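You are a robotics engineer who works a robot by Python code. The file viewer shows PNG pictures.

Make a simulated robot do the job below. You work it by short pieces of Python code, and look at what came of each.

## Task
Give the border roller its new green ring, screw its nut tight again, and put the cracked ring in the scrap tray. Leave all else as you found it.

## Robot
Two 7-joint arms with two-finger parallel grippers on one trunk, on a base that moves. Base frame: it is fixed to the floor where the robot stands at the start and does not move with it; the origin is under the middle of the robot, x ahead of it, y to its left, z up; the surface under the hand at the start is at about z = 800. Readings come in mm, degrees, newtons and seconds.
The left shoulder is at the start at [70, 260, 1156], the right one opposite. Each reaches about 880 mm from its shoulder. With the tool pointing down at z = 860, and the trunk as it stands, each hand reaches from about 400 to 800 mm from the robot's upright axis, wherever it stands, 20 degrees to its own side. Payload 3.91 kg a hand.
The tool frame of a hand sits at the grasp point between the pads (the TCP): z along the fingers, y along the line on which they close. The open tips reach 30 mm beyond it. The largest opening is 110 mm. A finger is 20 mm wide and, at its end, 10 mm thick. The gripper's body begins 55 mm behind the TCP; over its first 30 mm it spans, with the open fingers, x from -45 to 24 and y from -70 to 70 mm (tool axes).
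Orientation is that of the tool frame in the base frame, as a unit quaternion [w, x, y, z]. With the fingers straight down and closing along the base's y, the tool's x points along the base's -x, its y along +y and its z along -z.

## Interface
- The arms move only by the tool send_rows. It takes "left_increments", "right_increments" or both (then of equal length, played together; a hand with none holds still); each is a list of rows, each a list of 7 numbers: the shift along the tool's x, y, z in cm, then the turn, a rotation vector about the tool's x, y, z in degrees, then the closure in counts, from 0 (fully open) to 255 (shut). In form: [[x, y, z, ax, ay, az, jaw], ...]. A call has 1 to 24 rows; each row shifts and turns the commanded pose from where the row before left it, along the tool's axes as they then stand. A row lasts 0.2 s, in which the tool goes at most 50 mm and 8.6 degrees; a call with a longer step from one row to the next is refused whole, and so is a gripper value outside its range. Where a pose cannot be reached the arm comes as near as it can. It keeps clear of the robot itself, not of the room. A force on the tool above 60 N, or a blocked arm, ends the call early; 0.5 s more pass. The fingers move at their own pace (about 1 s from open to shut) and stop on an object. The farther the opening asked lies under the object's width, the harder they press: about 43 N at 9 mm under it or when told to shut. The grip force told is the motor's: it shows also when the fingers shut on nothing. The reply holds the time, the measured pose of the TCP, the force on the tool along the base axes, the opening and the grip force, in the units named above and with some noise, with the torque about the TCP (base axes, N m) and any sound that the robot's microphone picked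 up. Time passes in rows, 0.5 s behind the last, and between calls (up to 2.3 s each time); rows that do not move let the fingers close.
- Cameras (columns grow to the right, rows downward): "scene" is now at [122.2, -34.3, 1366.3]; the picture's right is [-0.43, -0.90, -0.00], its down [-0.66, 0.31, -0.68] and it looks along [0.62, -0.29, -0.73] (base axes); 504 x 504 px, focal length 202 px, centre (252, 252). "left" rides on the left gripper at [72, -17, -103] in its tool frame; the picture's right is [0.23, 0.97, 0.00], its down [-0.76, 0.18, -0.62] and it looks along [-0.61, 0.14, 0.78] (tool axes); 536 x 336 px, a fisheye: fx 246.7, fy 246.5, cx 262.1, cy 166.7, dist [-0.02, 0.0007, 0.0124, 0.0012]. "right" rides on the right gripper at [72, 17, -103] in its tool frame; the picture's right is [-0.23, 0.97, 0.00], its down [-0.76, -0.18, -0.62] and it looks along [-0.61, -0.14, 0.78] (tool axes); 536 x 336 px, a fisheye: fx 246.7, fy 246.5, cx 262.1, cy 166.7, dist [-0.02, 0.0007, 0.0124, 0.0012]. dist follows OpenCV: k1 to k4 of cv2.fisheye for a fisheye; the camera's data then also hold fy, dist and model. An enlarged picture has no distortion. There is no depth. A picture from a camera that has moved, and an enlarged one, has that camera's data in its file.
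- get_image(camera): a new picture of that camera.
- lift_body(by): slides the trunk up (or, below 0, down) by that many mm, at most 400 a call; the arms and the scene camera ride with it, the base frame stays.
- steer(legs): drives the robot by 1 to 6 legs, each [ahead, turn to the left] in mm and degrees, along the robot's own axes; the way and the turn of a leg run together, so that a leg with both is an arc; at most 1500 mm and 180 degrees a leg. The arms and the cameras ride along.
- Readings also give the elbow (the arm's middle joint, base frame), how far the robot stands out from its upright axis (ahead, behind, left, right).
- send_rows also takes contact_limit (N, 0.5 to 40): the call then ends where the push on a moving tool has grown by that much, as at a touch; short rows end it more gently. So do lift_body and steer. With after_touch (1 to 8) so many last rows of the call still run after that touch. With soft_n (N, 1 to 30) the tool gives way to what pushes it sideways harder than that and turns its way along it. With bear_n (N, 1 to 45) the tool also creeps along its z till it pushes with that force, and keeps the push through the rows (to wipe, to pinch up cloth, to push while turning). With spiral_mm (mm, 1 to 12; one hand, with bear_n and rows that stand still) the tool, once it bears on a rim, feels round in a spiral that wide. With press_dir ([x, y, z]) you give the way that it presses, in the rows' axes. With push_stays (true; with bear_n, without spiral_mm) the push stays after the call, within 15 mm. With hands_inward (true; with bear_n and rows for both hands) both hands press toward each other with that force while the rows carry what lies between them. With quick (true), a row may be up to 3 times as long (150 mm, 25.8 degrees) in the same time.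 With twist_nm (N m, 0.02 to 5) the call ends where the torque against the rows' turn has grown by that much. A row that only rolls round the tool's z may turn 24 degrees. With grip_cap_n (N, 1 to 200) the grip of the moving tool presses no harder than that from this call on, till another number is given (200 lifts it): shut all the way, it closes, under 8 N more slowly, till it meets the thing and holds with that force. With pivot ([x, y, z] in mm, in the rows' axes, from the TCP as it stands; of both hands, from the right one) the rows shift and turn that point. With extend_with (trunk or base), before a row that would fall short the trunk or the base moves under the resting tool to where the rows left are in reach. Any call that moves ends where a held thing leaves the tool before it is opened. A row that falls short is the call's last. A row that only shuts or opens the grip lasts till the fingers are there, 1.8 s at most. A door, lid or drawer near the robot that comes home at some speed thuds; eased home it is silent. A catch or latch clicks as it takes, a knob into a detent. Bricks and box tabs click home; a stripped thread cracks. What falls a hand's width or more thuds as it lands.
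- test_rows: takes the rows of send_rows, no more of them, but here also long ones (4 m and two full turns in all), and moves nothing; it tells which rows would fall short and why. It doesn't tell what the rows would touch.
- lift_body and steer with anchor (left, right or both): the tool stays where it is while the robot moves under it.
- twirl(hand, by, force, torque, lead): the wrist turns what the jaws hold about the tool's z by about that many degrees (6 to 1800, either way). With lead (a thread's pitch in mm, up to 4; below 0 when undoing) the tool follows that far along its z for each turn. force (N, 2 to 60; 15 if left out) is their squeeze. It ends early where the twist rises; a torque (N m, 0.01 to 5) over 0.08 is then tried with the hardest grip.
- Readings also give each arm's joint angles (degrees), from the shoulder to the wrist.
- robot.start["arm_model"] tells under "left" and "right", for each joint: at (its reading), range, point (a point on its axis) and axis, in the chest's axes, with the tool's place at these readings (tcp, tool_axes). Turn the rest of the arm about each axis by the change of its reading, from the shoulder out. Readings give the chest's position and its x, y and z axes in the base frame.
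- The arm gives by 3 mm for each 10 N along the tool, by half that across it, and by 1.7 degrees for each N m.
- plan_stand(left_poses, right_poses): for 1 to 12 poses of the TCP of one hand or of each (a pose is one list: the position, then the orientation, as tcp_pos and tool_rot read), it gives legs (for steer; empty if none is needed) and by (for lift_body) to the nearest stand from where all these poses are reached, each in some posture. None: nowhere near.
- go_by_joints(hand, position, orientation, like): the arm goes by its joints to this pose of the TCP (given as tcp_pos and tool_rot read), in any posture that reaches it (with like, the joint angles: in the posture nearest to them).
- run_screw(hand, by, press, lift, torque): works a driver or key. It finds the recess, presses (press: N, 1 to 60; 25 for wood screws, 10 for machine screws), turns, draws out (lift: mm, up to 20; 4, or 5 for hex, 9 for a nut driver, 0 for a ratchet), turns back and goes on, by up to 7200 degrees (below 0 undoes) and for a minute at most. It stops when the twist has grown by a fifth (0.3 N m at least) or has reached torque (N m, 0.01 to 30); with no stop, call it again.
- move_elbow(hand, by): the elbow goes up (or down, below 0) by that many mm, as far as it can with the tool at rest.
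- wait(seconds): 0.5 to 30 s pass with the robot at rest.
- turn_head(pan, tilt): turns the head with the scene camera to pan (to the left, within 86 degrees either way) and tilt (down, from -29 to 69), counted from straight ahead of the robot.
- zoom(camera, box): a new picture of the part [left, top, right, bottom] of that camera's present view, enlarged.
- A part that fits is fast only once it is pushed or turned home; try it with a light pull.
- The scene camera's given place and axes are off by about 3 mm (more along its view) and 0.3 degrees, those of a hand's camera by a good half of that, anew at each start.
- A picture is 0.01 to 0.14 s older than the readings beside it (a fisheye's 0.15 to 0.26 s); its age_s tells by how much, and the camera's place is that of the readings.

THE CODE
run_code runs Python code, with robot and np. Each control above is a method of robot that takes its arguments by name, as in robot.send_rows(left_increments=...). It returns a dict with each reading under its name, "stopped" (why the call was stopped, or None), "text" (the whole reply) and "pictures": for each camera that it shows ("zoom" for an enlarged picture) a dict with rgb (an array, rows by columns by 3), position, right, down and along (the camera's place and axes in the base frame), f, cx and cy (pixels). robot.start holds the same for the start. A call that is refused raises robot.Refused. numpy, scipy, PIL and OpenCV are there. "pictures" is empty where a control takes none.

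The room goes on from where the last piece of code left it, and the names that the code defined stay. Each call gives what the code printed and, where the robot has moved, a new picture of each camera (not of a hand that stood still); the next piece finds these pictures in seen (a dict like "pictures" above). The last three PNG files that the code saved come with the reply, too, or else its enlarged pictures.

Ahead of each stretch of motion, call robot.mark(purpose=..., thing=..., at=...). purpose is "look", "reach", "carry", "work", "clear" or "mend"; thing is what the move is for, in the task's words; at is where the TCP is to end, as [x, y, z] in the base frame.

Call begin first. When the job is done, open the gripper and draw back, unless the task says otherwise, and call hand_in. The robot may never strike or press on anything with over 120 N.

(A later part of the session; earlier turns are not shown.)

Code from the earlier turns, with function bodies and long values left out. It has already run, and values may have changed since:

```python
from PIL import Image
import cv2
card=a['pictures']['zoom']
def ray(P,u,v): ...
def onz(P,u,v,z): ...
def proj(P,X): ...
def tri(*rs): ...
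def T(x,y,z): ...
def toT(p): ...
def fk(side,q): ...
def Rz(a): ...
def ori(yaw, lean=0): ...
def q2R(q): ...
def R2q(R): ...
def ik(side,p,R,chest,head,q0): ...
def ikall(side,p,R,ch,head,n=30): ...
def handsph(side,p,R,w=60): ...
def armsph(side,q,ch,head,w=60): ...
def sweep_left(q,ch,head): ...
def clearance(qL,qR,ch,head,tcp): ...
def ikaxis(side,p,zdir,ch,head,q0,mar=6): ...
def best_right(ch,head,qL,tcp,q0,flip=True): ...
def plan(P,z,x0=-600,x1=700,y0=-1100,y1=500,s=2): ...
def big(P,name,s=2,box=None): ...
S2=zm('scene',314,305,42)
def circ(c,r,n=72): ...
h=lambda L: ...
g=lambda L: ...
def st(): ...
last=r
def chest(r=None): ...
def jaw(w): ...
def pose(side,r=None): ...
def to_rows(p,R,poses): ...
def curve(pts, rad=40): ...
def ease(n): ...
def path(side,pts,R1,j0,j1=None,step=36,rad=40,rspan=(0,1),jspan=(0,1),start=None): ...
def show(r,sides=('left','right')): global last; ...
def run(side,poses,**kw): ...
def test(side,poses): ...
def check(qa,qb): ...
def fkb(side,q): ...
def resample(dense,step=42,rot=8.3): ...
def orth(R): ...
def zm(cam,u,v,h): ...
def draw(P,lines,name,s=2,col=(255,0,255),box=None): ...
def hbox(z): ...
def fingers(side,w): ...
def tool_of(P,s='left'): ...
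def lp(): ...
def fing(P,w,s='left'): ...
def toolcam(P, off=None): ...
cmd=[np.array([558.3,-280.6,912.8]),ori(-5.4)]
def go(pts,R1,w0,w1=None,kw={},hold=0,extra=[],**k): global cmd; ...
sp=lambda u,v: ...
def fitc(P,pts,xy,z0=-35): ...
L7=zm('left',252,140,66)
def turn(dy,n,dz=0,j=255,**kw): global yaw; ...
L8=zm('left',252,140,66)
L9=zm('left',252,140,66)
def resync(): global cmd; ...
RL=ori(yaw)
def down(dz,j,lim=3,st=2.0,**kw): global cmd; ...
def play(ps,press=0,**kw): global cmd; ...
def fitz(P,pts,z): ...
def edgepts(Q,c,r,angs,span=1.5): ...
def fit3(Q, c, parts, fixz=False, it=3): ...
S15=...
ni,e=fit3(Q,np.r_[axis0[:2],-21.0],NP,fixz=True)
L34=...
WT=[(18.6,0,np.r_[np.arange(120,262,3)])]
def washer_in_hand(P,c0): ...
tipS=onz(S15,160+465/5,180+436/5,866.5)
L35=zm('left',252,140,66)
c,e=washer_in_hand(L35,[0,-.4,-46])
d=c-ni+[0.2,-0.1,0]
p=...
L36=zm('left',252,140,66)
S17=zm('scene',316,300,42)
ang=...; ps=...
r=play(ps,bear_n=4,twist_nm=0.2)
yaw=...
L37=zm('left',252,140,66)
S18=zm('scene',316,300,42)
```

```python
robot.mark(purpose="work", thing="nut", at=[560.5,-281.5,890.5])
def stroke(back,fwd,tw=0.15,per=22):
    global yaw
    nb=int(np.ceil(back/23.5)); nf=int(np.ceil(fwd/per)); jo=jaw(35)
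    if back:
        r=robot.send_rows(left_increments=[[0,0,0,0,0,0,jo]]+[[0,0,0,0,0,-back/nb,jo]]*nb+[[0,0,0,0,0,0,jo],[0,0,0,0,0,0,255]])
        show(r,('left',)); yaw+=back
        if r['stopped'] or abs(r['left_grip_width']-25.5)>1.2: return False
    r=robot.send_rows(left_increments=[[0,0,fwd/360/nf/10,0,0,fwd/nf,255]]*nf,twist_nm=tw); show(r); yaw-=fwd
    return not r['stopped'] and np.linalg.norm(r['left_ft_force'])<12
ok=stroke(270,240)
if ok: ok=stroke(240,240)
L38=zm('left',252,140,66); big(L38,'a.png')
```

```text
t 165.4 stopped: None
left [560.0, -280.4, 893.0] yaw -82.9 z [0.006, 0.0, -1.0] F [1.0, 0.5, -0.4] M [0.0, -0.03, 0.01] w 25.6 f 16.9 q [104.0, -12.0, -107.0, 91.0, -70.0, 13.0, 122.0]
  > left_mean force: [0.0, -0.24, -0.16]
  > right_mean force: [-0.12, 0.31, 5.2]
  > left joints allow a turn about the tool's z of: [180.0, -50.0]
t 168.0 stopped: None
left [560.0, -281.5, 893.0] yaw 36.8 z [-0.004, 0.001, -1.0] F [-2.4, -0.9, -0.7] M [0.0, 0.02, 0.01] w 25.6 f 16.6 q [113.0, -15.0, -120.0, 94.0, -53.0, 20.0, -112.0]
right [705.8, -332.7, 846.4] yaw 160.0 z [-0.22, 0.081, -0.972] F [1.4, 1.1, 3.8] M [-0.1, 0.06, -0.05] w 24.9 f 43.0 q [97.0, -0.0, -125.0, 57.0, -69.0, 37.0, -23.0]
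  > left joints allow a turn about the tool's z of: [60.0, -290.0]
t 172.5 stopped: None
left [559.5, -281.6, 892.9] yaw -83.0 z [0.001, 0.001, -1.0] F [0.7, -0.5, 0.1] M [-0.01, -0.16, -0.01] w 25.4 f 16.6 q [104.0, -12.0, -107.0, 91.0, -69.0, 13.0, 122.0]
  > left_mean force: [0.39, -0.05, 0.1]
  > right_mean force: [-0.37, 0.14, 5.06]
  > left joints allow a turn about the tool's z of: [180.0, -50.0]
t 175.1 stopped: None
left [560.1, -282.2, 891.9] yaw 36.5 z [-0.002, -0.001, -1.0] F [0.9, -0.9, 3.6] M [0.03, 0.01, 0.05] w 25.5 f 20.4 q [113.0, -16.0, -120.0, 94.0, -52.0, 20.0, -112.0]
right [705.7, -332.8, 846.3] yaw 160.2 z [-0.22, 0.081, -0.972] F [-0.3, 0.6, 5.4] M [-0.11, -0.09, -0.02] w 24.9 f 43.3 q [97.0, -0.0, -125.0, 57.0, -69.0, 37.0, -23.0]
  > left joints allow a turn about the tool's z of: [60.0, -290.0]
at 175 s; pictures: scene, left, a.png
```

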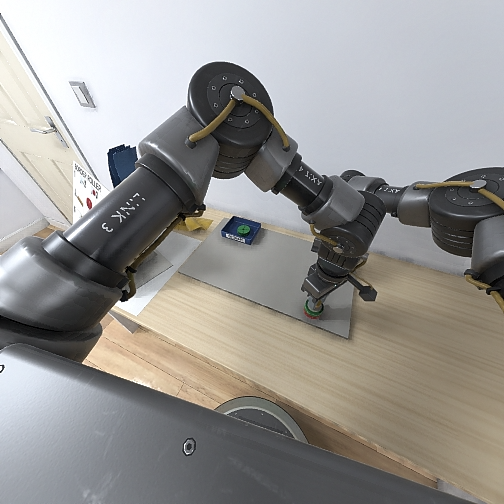

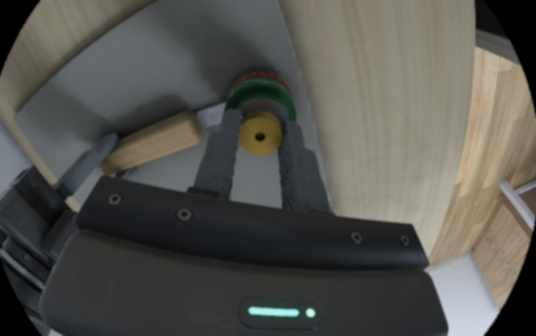

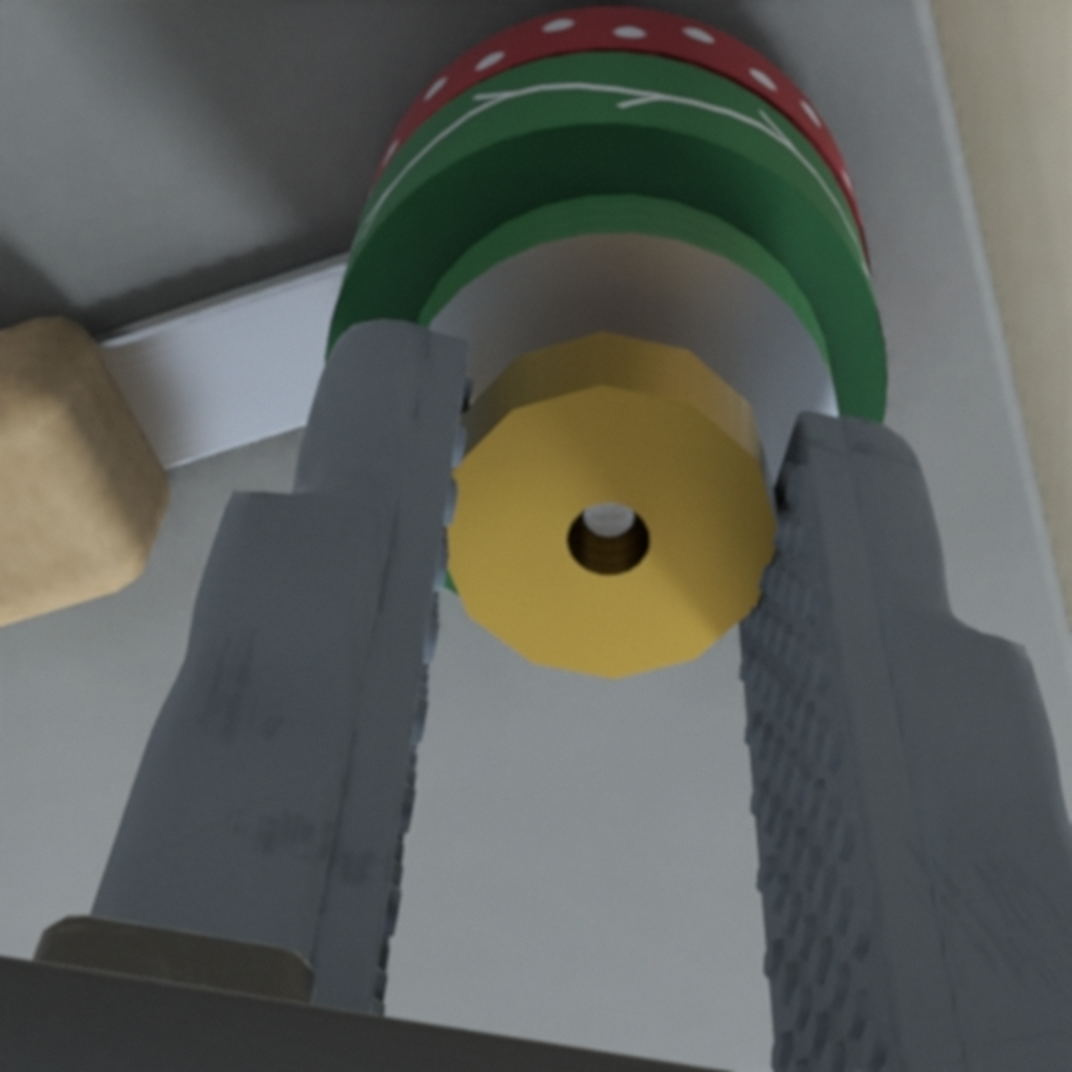

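```python
robot.mark(purpose="work", thing="nut", at=[560.5,-281.5,890.5])
ok=stroke(240,240)
if ok: ok=stroke(240,240)
L39=zm('left',252,140,66)
Image.fromarray(np.hstack([cv2.resize(P['rgb'][150:350,210:410],None,fx=4,fy=4,interpolation=cv2.INTER_CUBIC) for P in (L7,L39)])).save('a.png')
```

```text
t 179.7 stopped: None
left [560.8, -281.7, 890.4] yaw -83.1 z [0.001, -0.001, -1.0] F [-2.0, -1.0, -0.8] M [0.01, -0.03, 0.01] w 25.3 f 16.9 q [103.0, -12.0, -107.0, 91.0, -70.0, 12.0, 122.0]
  > left_mean force: [-1.17, -0.25, -0.14]
  > right_mean force: [0.06, 0.08, 4.64]
  > left joints allow a turn about the tool's z of: [180.0, -50.0]
t 182.5 stopped: None
left [560.1, -281.9, 890.1] yaw 36.5 z [0.001, 0.003, -1.0] F [0.3, -0.5, 3.6] M [0.03, 0.05, 0.02] w 25.3 f 16.6 q [113.0, -16.0, -120.0, 94.0, -52.0, 20.0, -112.0]
right [705.8, -332.8, 846.3] yaw 160.0 z [-0.222, 0.081, -0.972] F [0.7, -0.2, 4.5] M [-0.09, 0.02, -0.1] w 24.9 f 43.1 q [97.0, -0.0, -125.0, 57.0, -69.0, 37.0, -23.0]
  > left joints allow a turn about the tool's z of: [60.0, -290.0]
t 186.7 stopped: None
left [561.0, -282.0, 890.5] yaw -83.0 z [0.001, -0.001, -1.0] F [-2.5, -0.3, 0.1] M [-0.02, 0.03, 0.0] w 25.5 f 16.3 q [102.0, -12.0, -106.0, 91.0, -71.0, 12.0, 122.0]
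  > left_mean force: [-0.24, 0.07, -0.06]
  > right_mean force: [0.48, 0.13, 4.95]
  > left joints allow a turn about the tool's z of: [190.0, -50.0]
t 189.6 stopped: None
left [560.7, -280.9, 888.0] yaw 36.7 z [-0.001, 0.002, -1.0] F [-3.2, 0.3, -0.4] M [0.0, 0.01, 0.04] w 25.4 f 20.7 q [112.0, -15.0, -119.0, 94.0, -54.0, 19.0, -112.0]
right [705.9, -332.7, 846.3] yaw 159.8 z [-0.221, 0.084, -0.972] F [0.9, -0.2, 2.8] M [-0.12, -0.12, -0.22] w 24.9 f 43.0 q [97.0, -0.0, -125.0, 57.0, -69.0, 37.0, -23.0]
  > left joints allow a turn about the tool's z of: [60.0, -290.0]
at 190 s; pictures: scene, left, a.png
```

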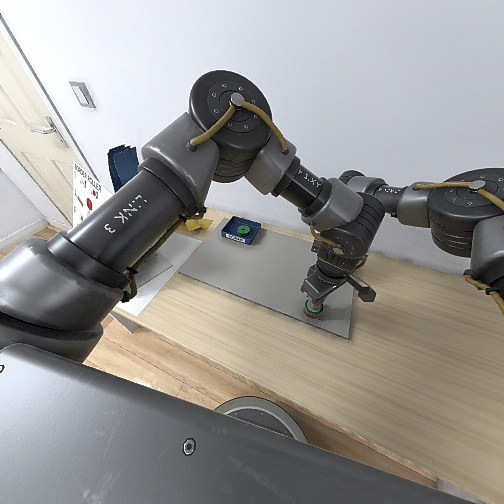

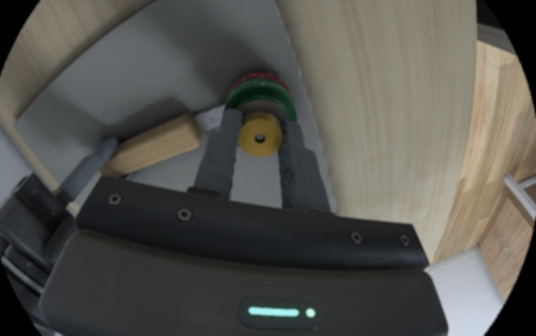

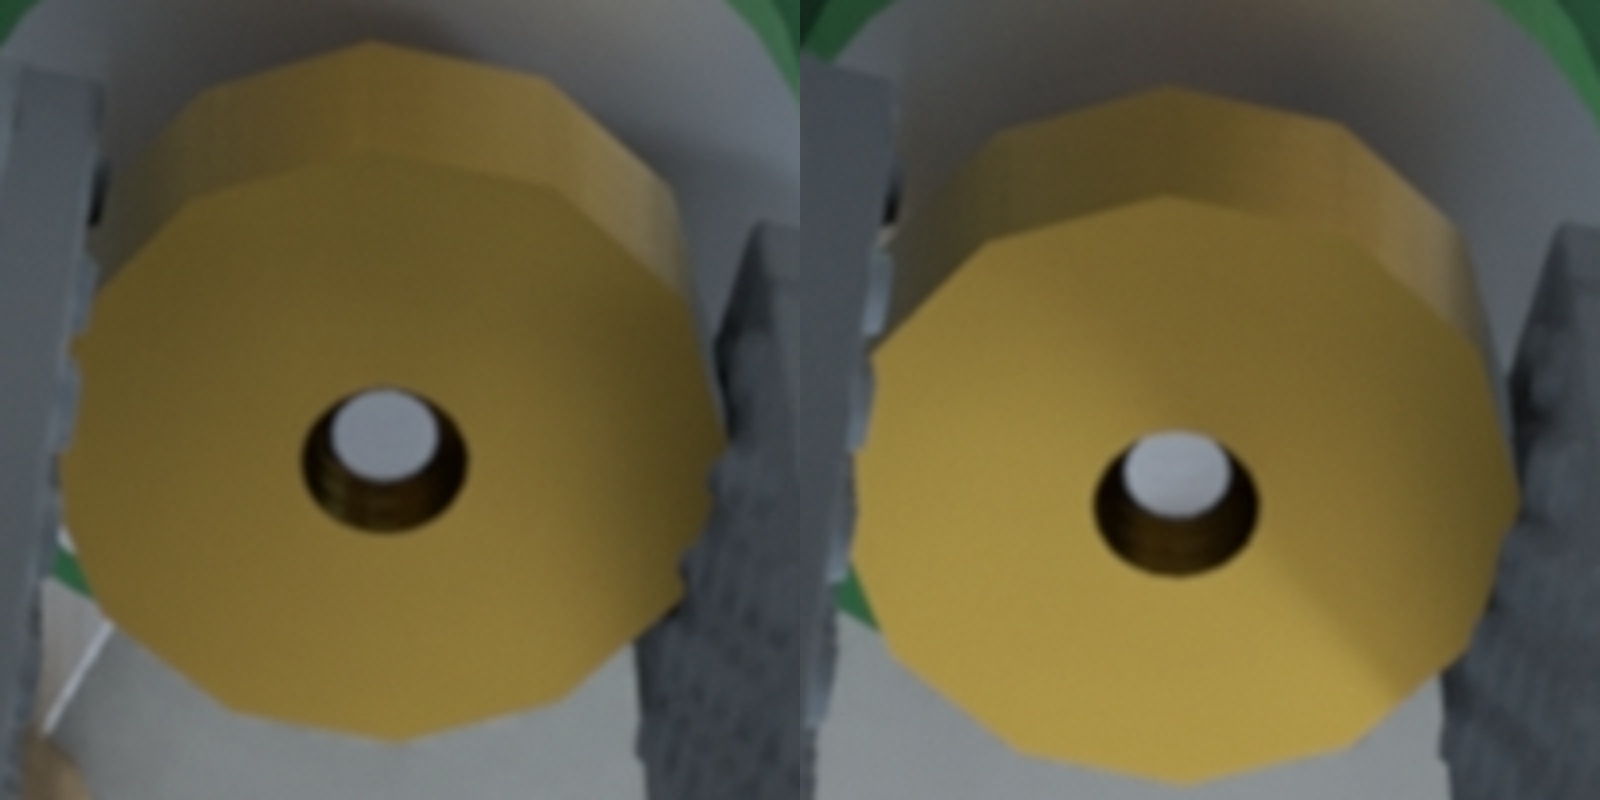

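```python
robot.mark(purpose="work", thing="nut", at=[560.5,-281.5,889])
jo=jaw(35)
r=robot.send_rows(left_increments=[[0,0,0,0,0,0,jo]]+[[0,0,0,0,0,-22.5,jo]]*12+[[0,0,0,0,0,0,jo],[0,0,0,0,0,0,255]],grip_cap_n=200); show(r); yaw+=270
r=robot.send_rows(left_increments=[[0,0,0.005,0,0,18,255]]*5,twist_nm=0.15); show(r)
if not r['stopped']:
    r=robot.send_rows(left_increments=[[0,0,0.0017,0,0,6,255]]*24,twist_nm=0.15); show(r)
L40=zm('left',252,140,66)
Image.fromarray(np.hstack([cv2.resize(P['rgb'][150:350,210:410],None,fx=4,fy=4,interpolation=cv2.INTER_CUBIC) for P in (L7,L40)])).save('a.png')
```

```text
t 193.5 stopped: None
left [560.5, -281.8, 888.1] yaw -53.4 z [0.004, 0.003, -1.0] F [-1.6, 0.0, 0.4] M [0.0, 0.04, 0.04] w 25.1 f 42.6 q [102.0, -12.0, -106.0, 91.0, -71.0, 12.0, 151.0]
right [705.8, -332.9, 846.3] yaw 160.2 z [-0.222, 0.081, -0.972] F [1.7, 0.2, 4.0] M [-0.09, -0.02, -0.01] w 24.9 f 42.7 q [97.0, -0.0, -125.0, 57.0, -69.0, 37.0, -23.0]
  > left_mean force: [-0.38, -0.27, 0.22]
  > right_mean force: [0.39, -0.19, 4.97]
  > left joints allow a turn about the tool's z of: [190.0, -20.0]
t 194.9 stopped: None
left [560.7, -281.5, 887.9] yaw -143.4 z [0.003, -0.003, -1.0] F [1.1, -0.6, -0.1] M [-0.01, 0.0, 0.06] w 25.1 f 43.2 q [110.0, -15.0, -117.0, 94.0, -57.0, 18.0, 67.0]
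right [705.8, -332.8, 846.3] yaw 160.2 z [-0.222, 0.081, -0.972] F [-0.7, -1.0, 5.3] M [-0.1, 0.02, -0.01] w 24.9 f 42.7 q [97.0, -0.0, -125.0, 57.0, -69.0, 37.0, -23.0]
  > left joints allow a turn about the tool's z of: [100.0, -110.0]
t 198.2 stopped: stopped in row 14 (left hand): the torque grew by the amount asked; the commanded pose is now the measured one
left [560.7, -281.7, 887.6] yaw 139.8 z [-0.003, -0.001, -1.0] F [0.1, -0.5, -0.3] M [0.0, 0.0, -0.19] w 25.1 f 42.8 q [112.0, -16.0, -120.0, 94.0, -52.0, 19.0, -9.0]
right [705.8, -332.6, 846.3] yaw 160.3 z [-0.222, 0.081, -0.972] F [0.0, 0.1, -0.8] M [-0.04, -0.04, -0.01] w 24.9 f 42.9 q [97.0, -0.0, -125.0, 57.0, -69.0, 37.0, -23.0]
  > left joints allow a turn about the tool's z of: [90.0, -190.0]
  > stopped in row 14 (left hand): the torque grew by the amount asked; the commanded pose is now the measured one
at 198 s; pictures: scene, left, a.png
```

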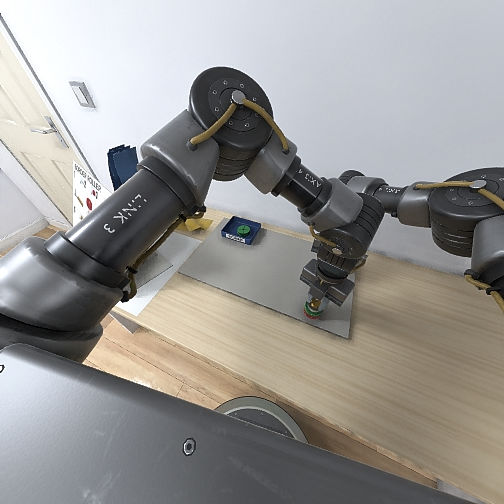

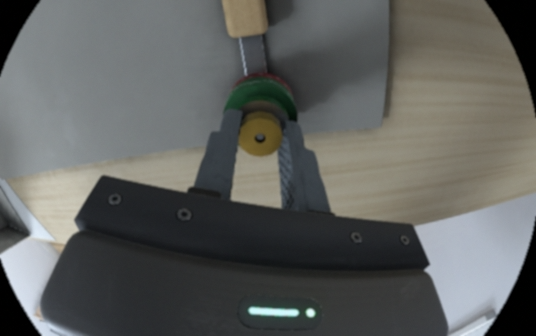

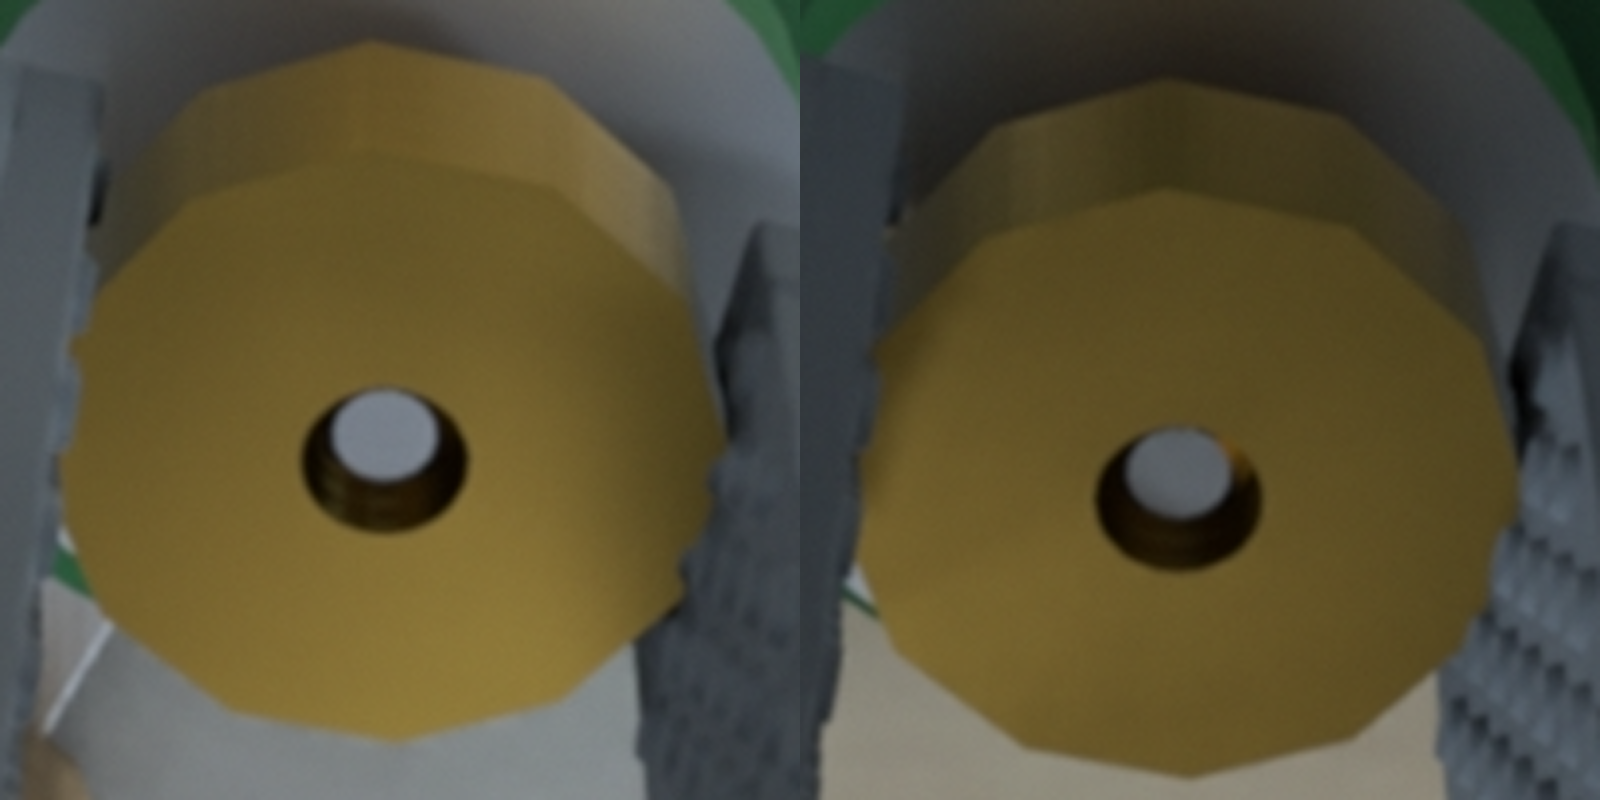

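```python
robot.mark(purpose="work", thing="nut", at=[560.5,-281.5,888])
for k,d in enumerate((5,4,4,4,4,4)):
    r=robot.send_rows(left_increments=[[0,0,0,0,0,d,255]]); show(r)
    if r['stopped'] or r['left_wrist_torque'][2]>=0.37: break
L41=zm('left',252,140,66)
Image.fromarray(np.hstack([cv2.resize(P['rgb'][150:350,210:410],None,fx=4,fy=4,interpolation=cv2.INTER_CUBIC) for P in (L40,L41)])).save('a.png')
```

```text
t 198.8 stopped: None
left [560.9, -281.5, 887.7] yaw 135.6 z [-0.004, 0.002, -1.0] F [-0.7, 1.0, 0.1] M [-0.03, -0.02, 0.27] w 25.1 f 42.7 q [112.0, -15.0, -120.0, 94.0, -53.0, 19.0, -13.0]
right [705.8, -333.0, 846.3] yaw 159.9 z [-0.221, 0.085, -0.972] F [-0.4, -0.2, 0.8] M [-0.04, -0.05, -0.13] w 24.9 f 43.3 q [97.0, -0.0, -124.0, 58.0, -69.0, 37.0, -23.0]
  > left joints allow a turn about the tool's z of: [90.0, -190.0]
t 199.2 stopped: None
left [561.0, -281.4, 887.6] yaw 131.7 z [-0.003, -0.001, -1.0] F [-0.6, 0.1, -0.2] M [-0.03, 0.02, 0.27] w 25.1 f 42.9 q [112.0, -16.0, -120.0, 94.0, -52.0, 19.0, -17.0]
right [705.9, -333.0, 846.3] yaw 159.9 z [-0.221, 0.083, -0.972] F [-0.9, -0.1, 0.7] M [-0.06, -0.02, -0.15] w 24.9 f 42.9 q [97.0, -0.0, -124.0, 57.0, -69.0, 37.0, -23.0]
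  > left joints allow a turn about the tool's z of: [90.0, -200.0]
t 199.8 stopped: None
left [561.2, -281.0, 888.4] yaw 127.5 z [-0.005, -0.002, -1.0] F [-0.6, 0.8, -0.1] M [0.03, 0.0, 0.31] w 25.1 f 42.7 q [113.0, -16.0, -120.0, 94.0, -52.0, 20.0, -21.0]
right [705.9, -333.0, 846.3] yaw 159.9 z [-0.221, 0.083, -0.972] F [-0.4, -1.1, 0.3] M [-0.05, -0.09, -0.2] w 24.9 f 43.0 q [97.0, -0.0, -124.0, 57.0, -69.0, 37.0, -23.0]
  > left joints allow a turn about the tool's z of: [80.0, -200.0]
t 200.2 stopped: None
left [561.3, -281.1, 888.4] yaw 124.1 z [-0.002, 0.001, -1.0] F [-1.3, 0.6, 3.0] M [-0.01, 0.0, 0.37] w 25.1 f 42.9 q [112.0, -16.0, -120.0, 94.0, -53.0, 19.0, -25.0]
right [705.9, -333.2, 846.3] yaw 159.8 z [-0.219, 0.083, -0.972] F [-1.0, -1.6, -0.5] M [-0.02, 0.02, -0.19] w 24.9 f 42.6 q [97.0, -0.0, -124.0, 57.0, -69.0, 37.0, -23.0]
  > left joints allow a turn about the tool's z of: [90.0, -200.0]
at 200 s; pictures: scene, left, a.png
```

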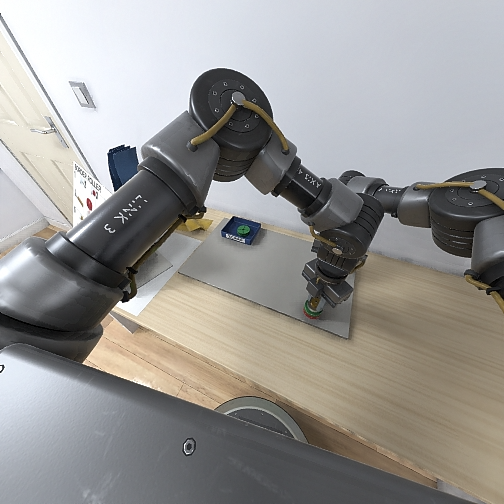

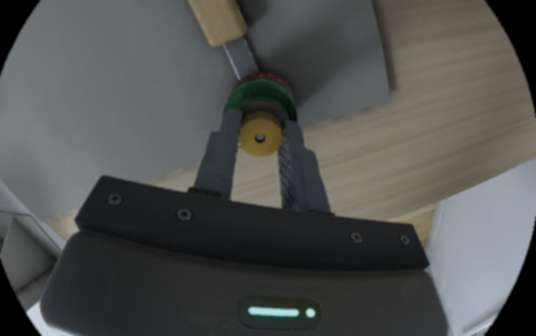

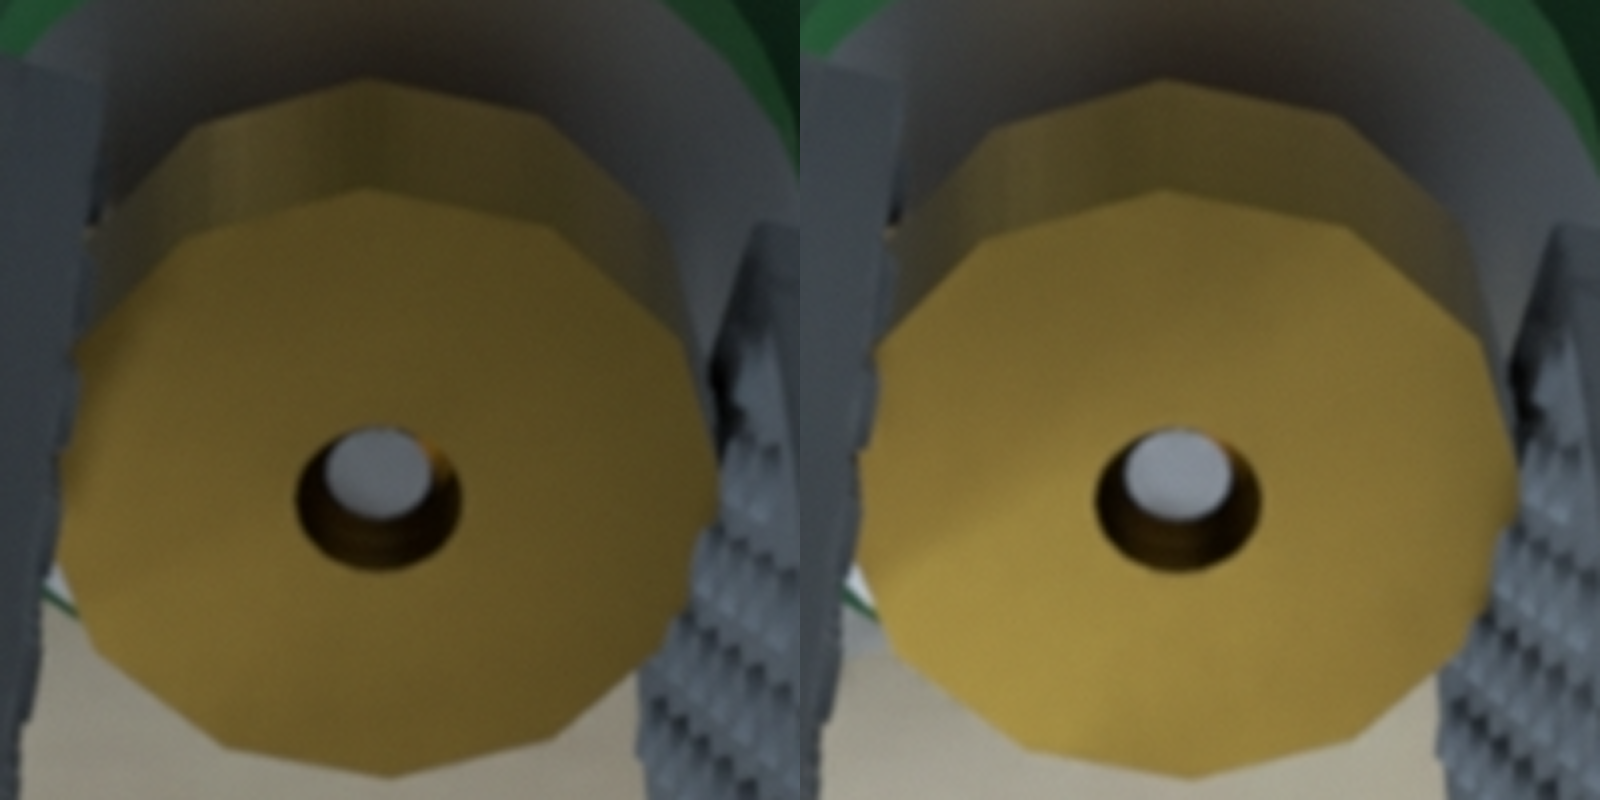

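```python
r=robot.send_rows(left_increments=[[0,0,0,0,0,3,255]]*2); show(r)
if 0.33<r['left_wrist_torque'][2]<0.6:
    resync(); yaw=118.0; RL=ori(yaw); p=cmd[0].copy()
    endL=T(560,110,1020)
    robot.mark(purpose="clear", thing="nut", at=[float(x) for x in endL])
    ps=[(p,cmd[1],jaw(42))]+path('left',[p+[0,0,75],endL],RL,jaw(42),jaw(110),start=(p,cmd[1]),step=34,rad=40,jspan=(0,.7))
    r=play(ps)
S19=zm('scene',316,300,42); big(S19,'a.png',5,(160,180,370,390))
```

```text
t 200.9 stopped: None
left [561.7, -281.3, 888.3] yaw 118.4 z [-0.002, 0.001, -1.0] F [-0.3, 0.1, 3.3] M [0.0, 0.02, 0.48] w 25.4 f 43.4 q [113.0, -16.0, -120.0, 94.0, -52.0, 20.0, -30.0]
right [705.0, -333.6, 847.4] yaw 159.4 z [-0.22, 0.086, -0.972] F [-0.6, -1.7, -0.6] M [-0.04, 0.03, -0.25] w 24.9 f 42.8 q [97.0, -0.0, -124.0, 57.0, -69.0, 37.0, -23.0]
  > left joints allow a turn about the tool's z of: [80.0, -210.0]
11 rows; cmd [ 563.06  -93.08 1020.  ]
t 204.0 stopped: None
left [564.7, -91.4, 1020.6] yaw 117.2 z [0.0, -0.007, -1.0] F [0.4, -0.5, -0.7] M [-0.01, -0.03, -0.01] w 110.1 f 0.1 q [130.0, 16.0, -115.0, 126.0, -56.0, 24.0, -32.0]
right [704.5, -335.1, 846.7] yaw 159.9 z [-0.223, 0.084, -0.971] F [-0.8, 0.9, 0.9] M [-0.05, -0.02, -0.09] w 24.9 f 42.8 q [97.0, -0.0, -125.0, 57.0, -69.0, 37.0, -23.0]
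  > left joints allow a turn about the tool's z of: [140.0, -200.0]
  by camera [ 565.81  -90.17 1019.12]
at 204 s; pictures: scene, left, a.png
```

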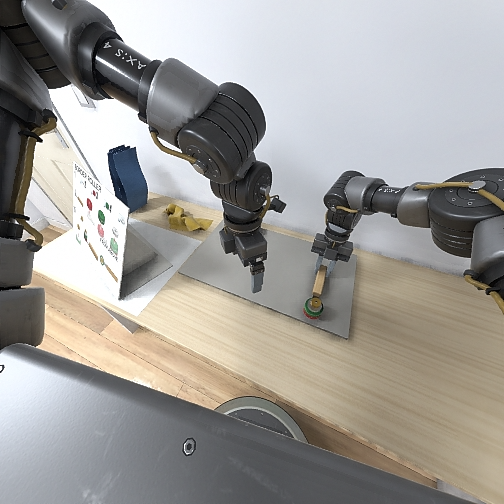

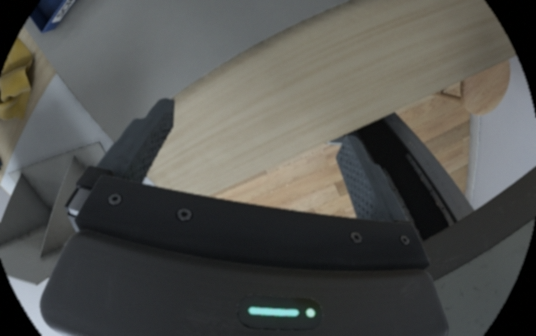

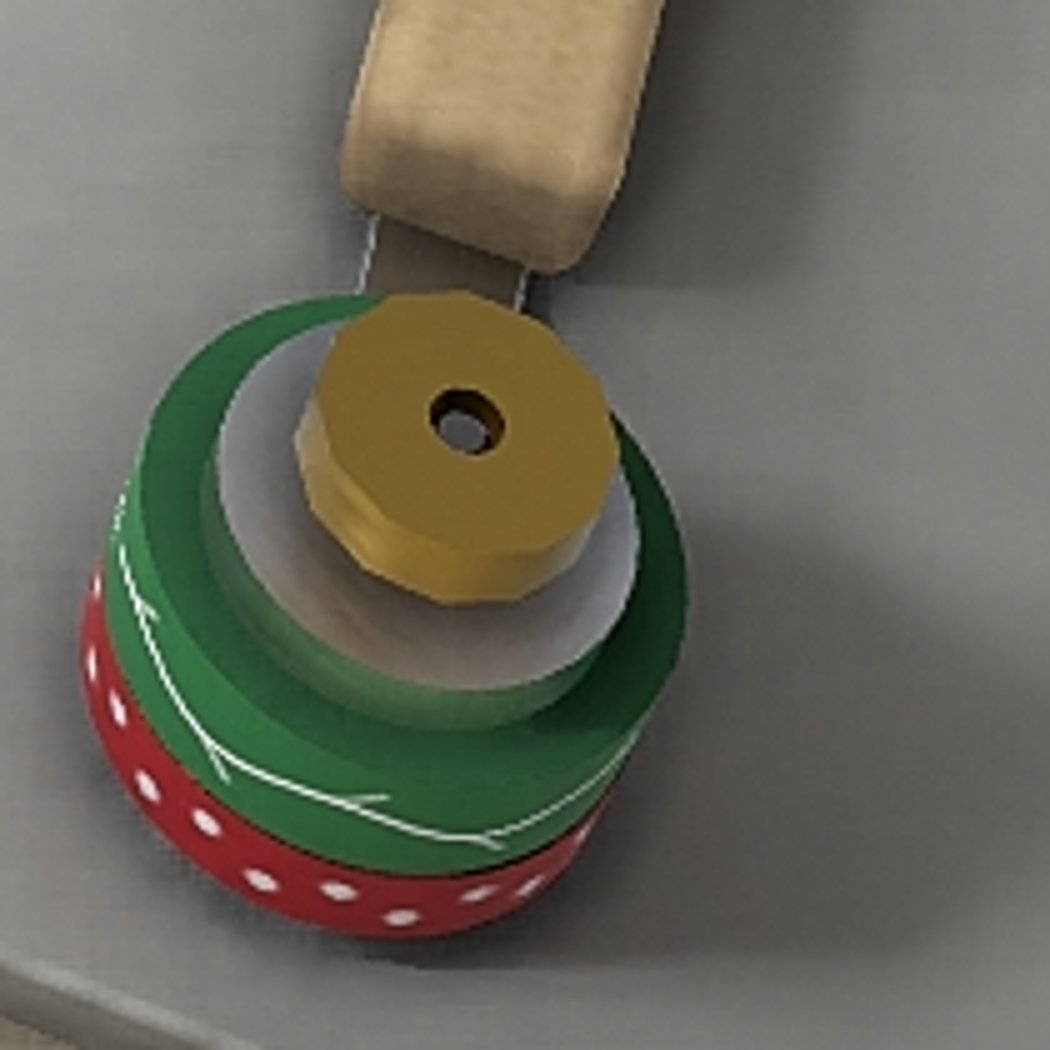

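```python
endR=T(640,-260,1010)
robot.mark(purpose="clear", thing="border roller's handle", at=[float(x) for x in endR])
p,R=pose('right')
ps=[(p,R,jaw(48))]+path('right',[p+[0,0,85],endR],ori(160,0),jaw(48),jaw(110),step=34,rad=40,jspan=(0,.7),rspan=(.15,.9))
t=robot.test_rows(right_increments=to_rows(p,R,ps))['text']; print(t)
if 'every row' in t: r=run('right',ps)
print(list(last.keys()))
S20=zm('scene',316,292,42); big(S20,'a.png')
S21=zm('scene',232,232,42); big(S21,'b.png')
S22=zm('scene',135,220,85); big(S22,'c.png')
```

```text
every row is in reach
t 207.5 stopped: None
left [564.9, -91.6, 1020.3] yaw 117.2 z [-0.001, -0.006, -1.0] F [0.2, 0.3, -1.2] M [0.0, 0.02, -0.04] w 110.1 f 0.0 q [130.0, 15.0, -115.0, 126.0, -57.0, 24.0, -32.0]
right [507.3, -468.1, 1011.5] yaw 160.0 z [0.004, -0.003, -1.0] F [0.3, -0.8, -0.1] M [0.04, 0.04, 0.0] w 109.0 f 0.0 q [128.0, 40.0, -117.0, 129.0, -71.0, 21.0, 4.0]
  > right joints allow a turn about the tool's z of: [160.0, -170.0]
['stopped', 'text', 'time', 'left_tcp_pos', 'left_tool_rot', 'left_ft_force', 'left_wrist_torque', 'left_grip_width', 'left_finger_force', 'left_joint angles', 'left_elbow', 'right_tcp_pos', 'right_tool_rot', 'right_ft_force', 'right_wrist_torque', 'right_grip_width', 'right_finger_force', 'right_joint angles', 'right_elbow', 'trunk travel left (down, up)', 'robot x, y, heading', 'stands out', 'chest position', 'chest axes', 'head pan, tilt', 'pictures', "right joints allow a turn about the tool's z of", 'left_mean force', 'right_mean force', "left joints allow a turn about the tool's z of", 'fingers rolled', 'strokes', 'stopped in row 3 (left hand)', 'stopped in row 14 (left hand)']
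at 208 s; pictures: scene, right, a.png, b.png, c.png
```

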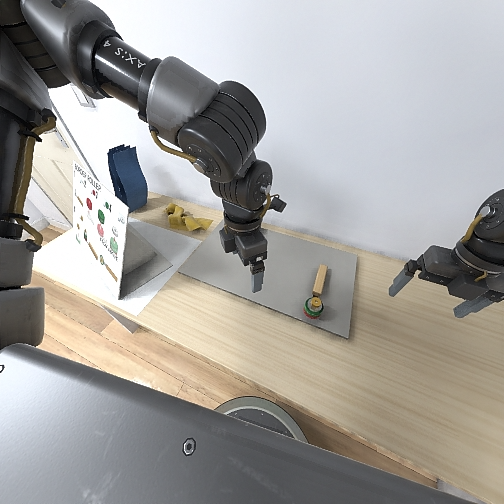

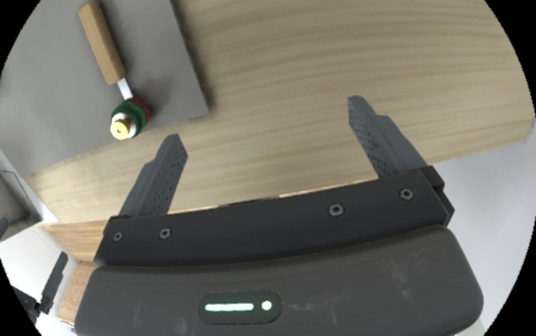

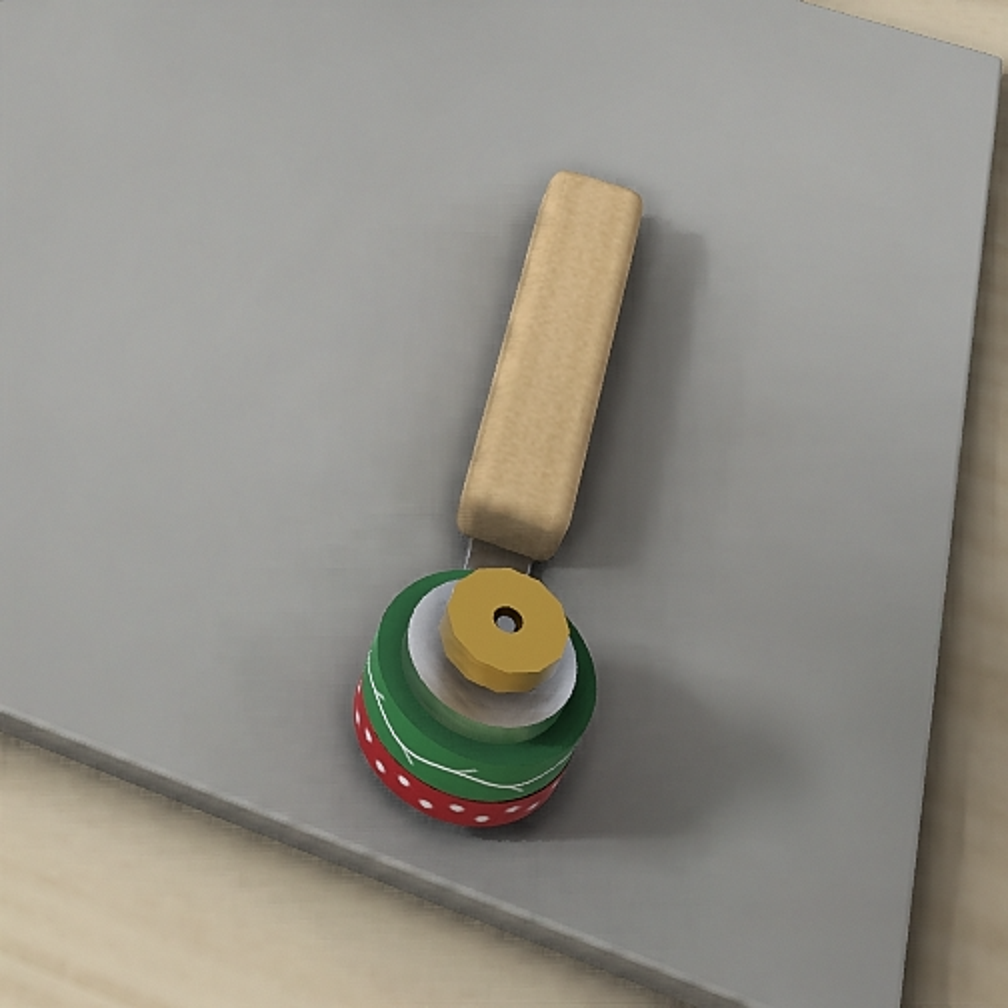

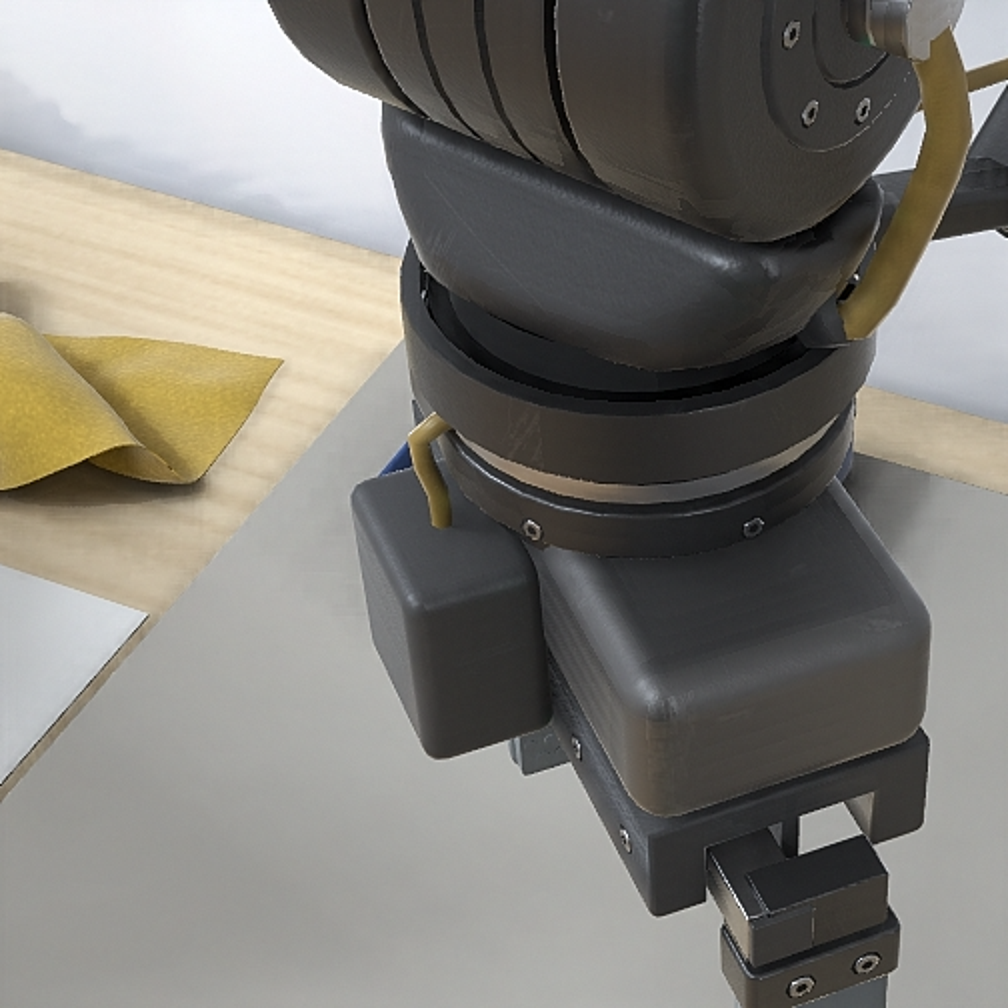

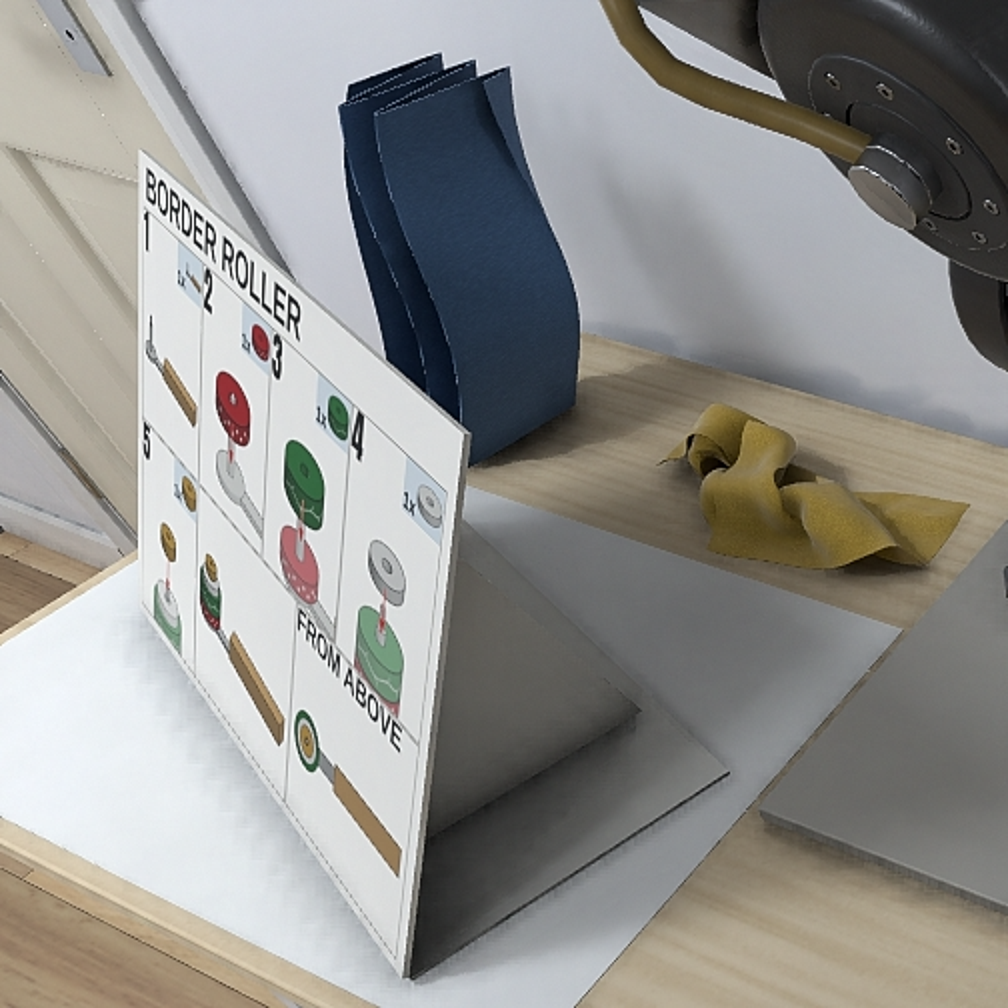

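```python
P=robot.zoom(camera='left',box=[0,0,150,8])
print('nut now',onz(S20,508/2,619/2,868.5),'at first',onz(S2,130+532/4,140+393.5/4,868.5))
print('card foot now',onz(S22,729/2,773/2,803),'at first',onz(card,422,431,803))
```

```text
nut now [ 561.21 -283.74  868.5 ] at first [ 560.18 -283.    868.5 ]
card foot now [713.18 184.36 803.  ] at first [710.58 182.6  803.  ]
at 208 s; pictures: 304_zoom.png
```

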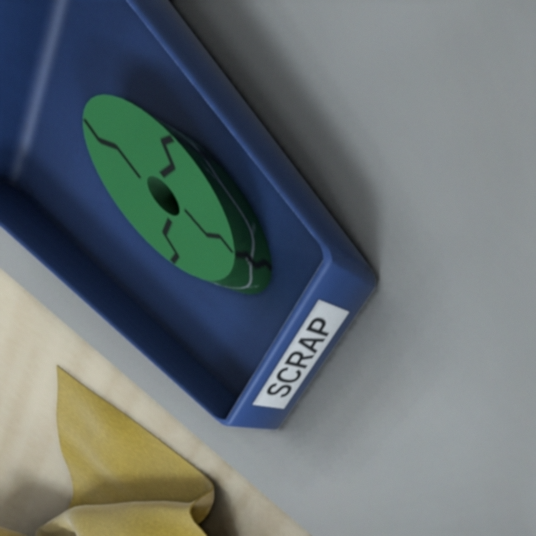

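Request:
hand_in()

```text
Handed in.
```

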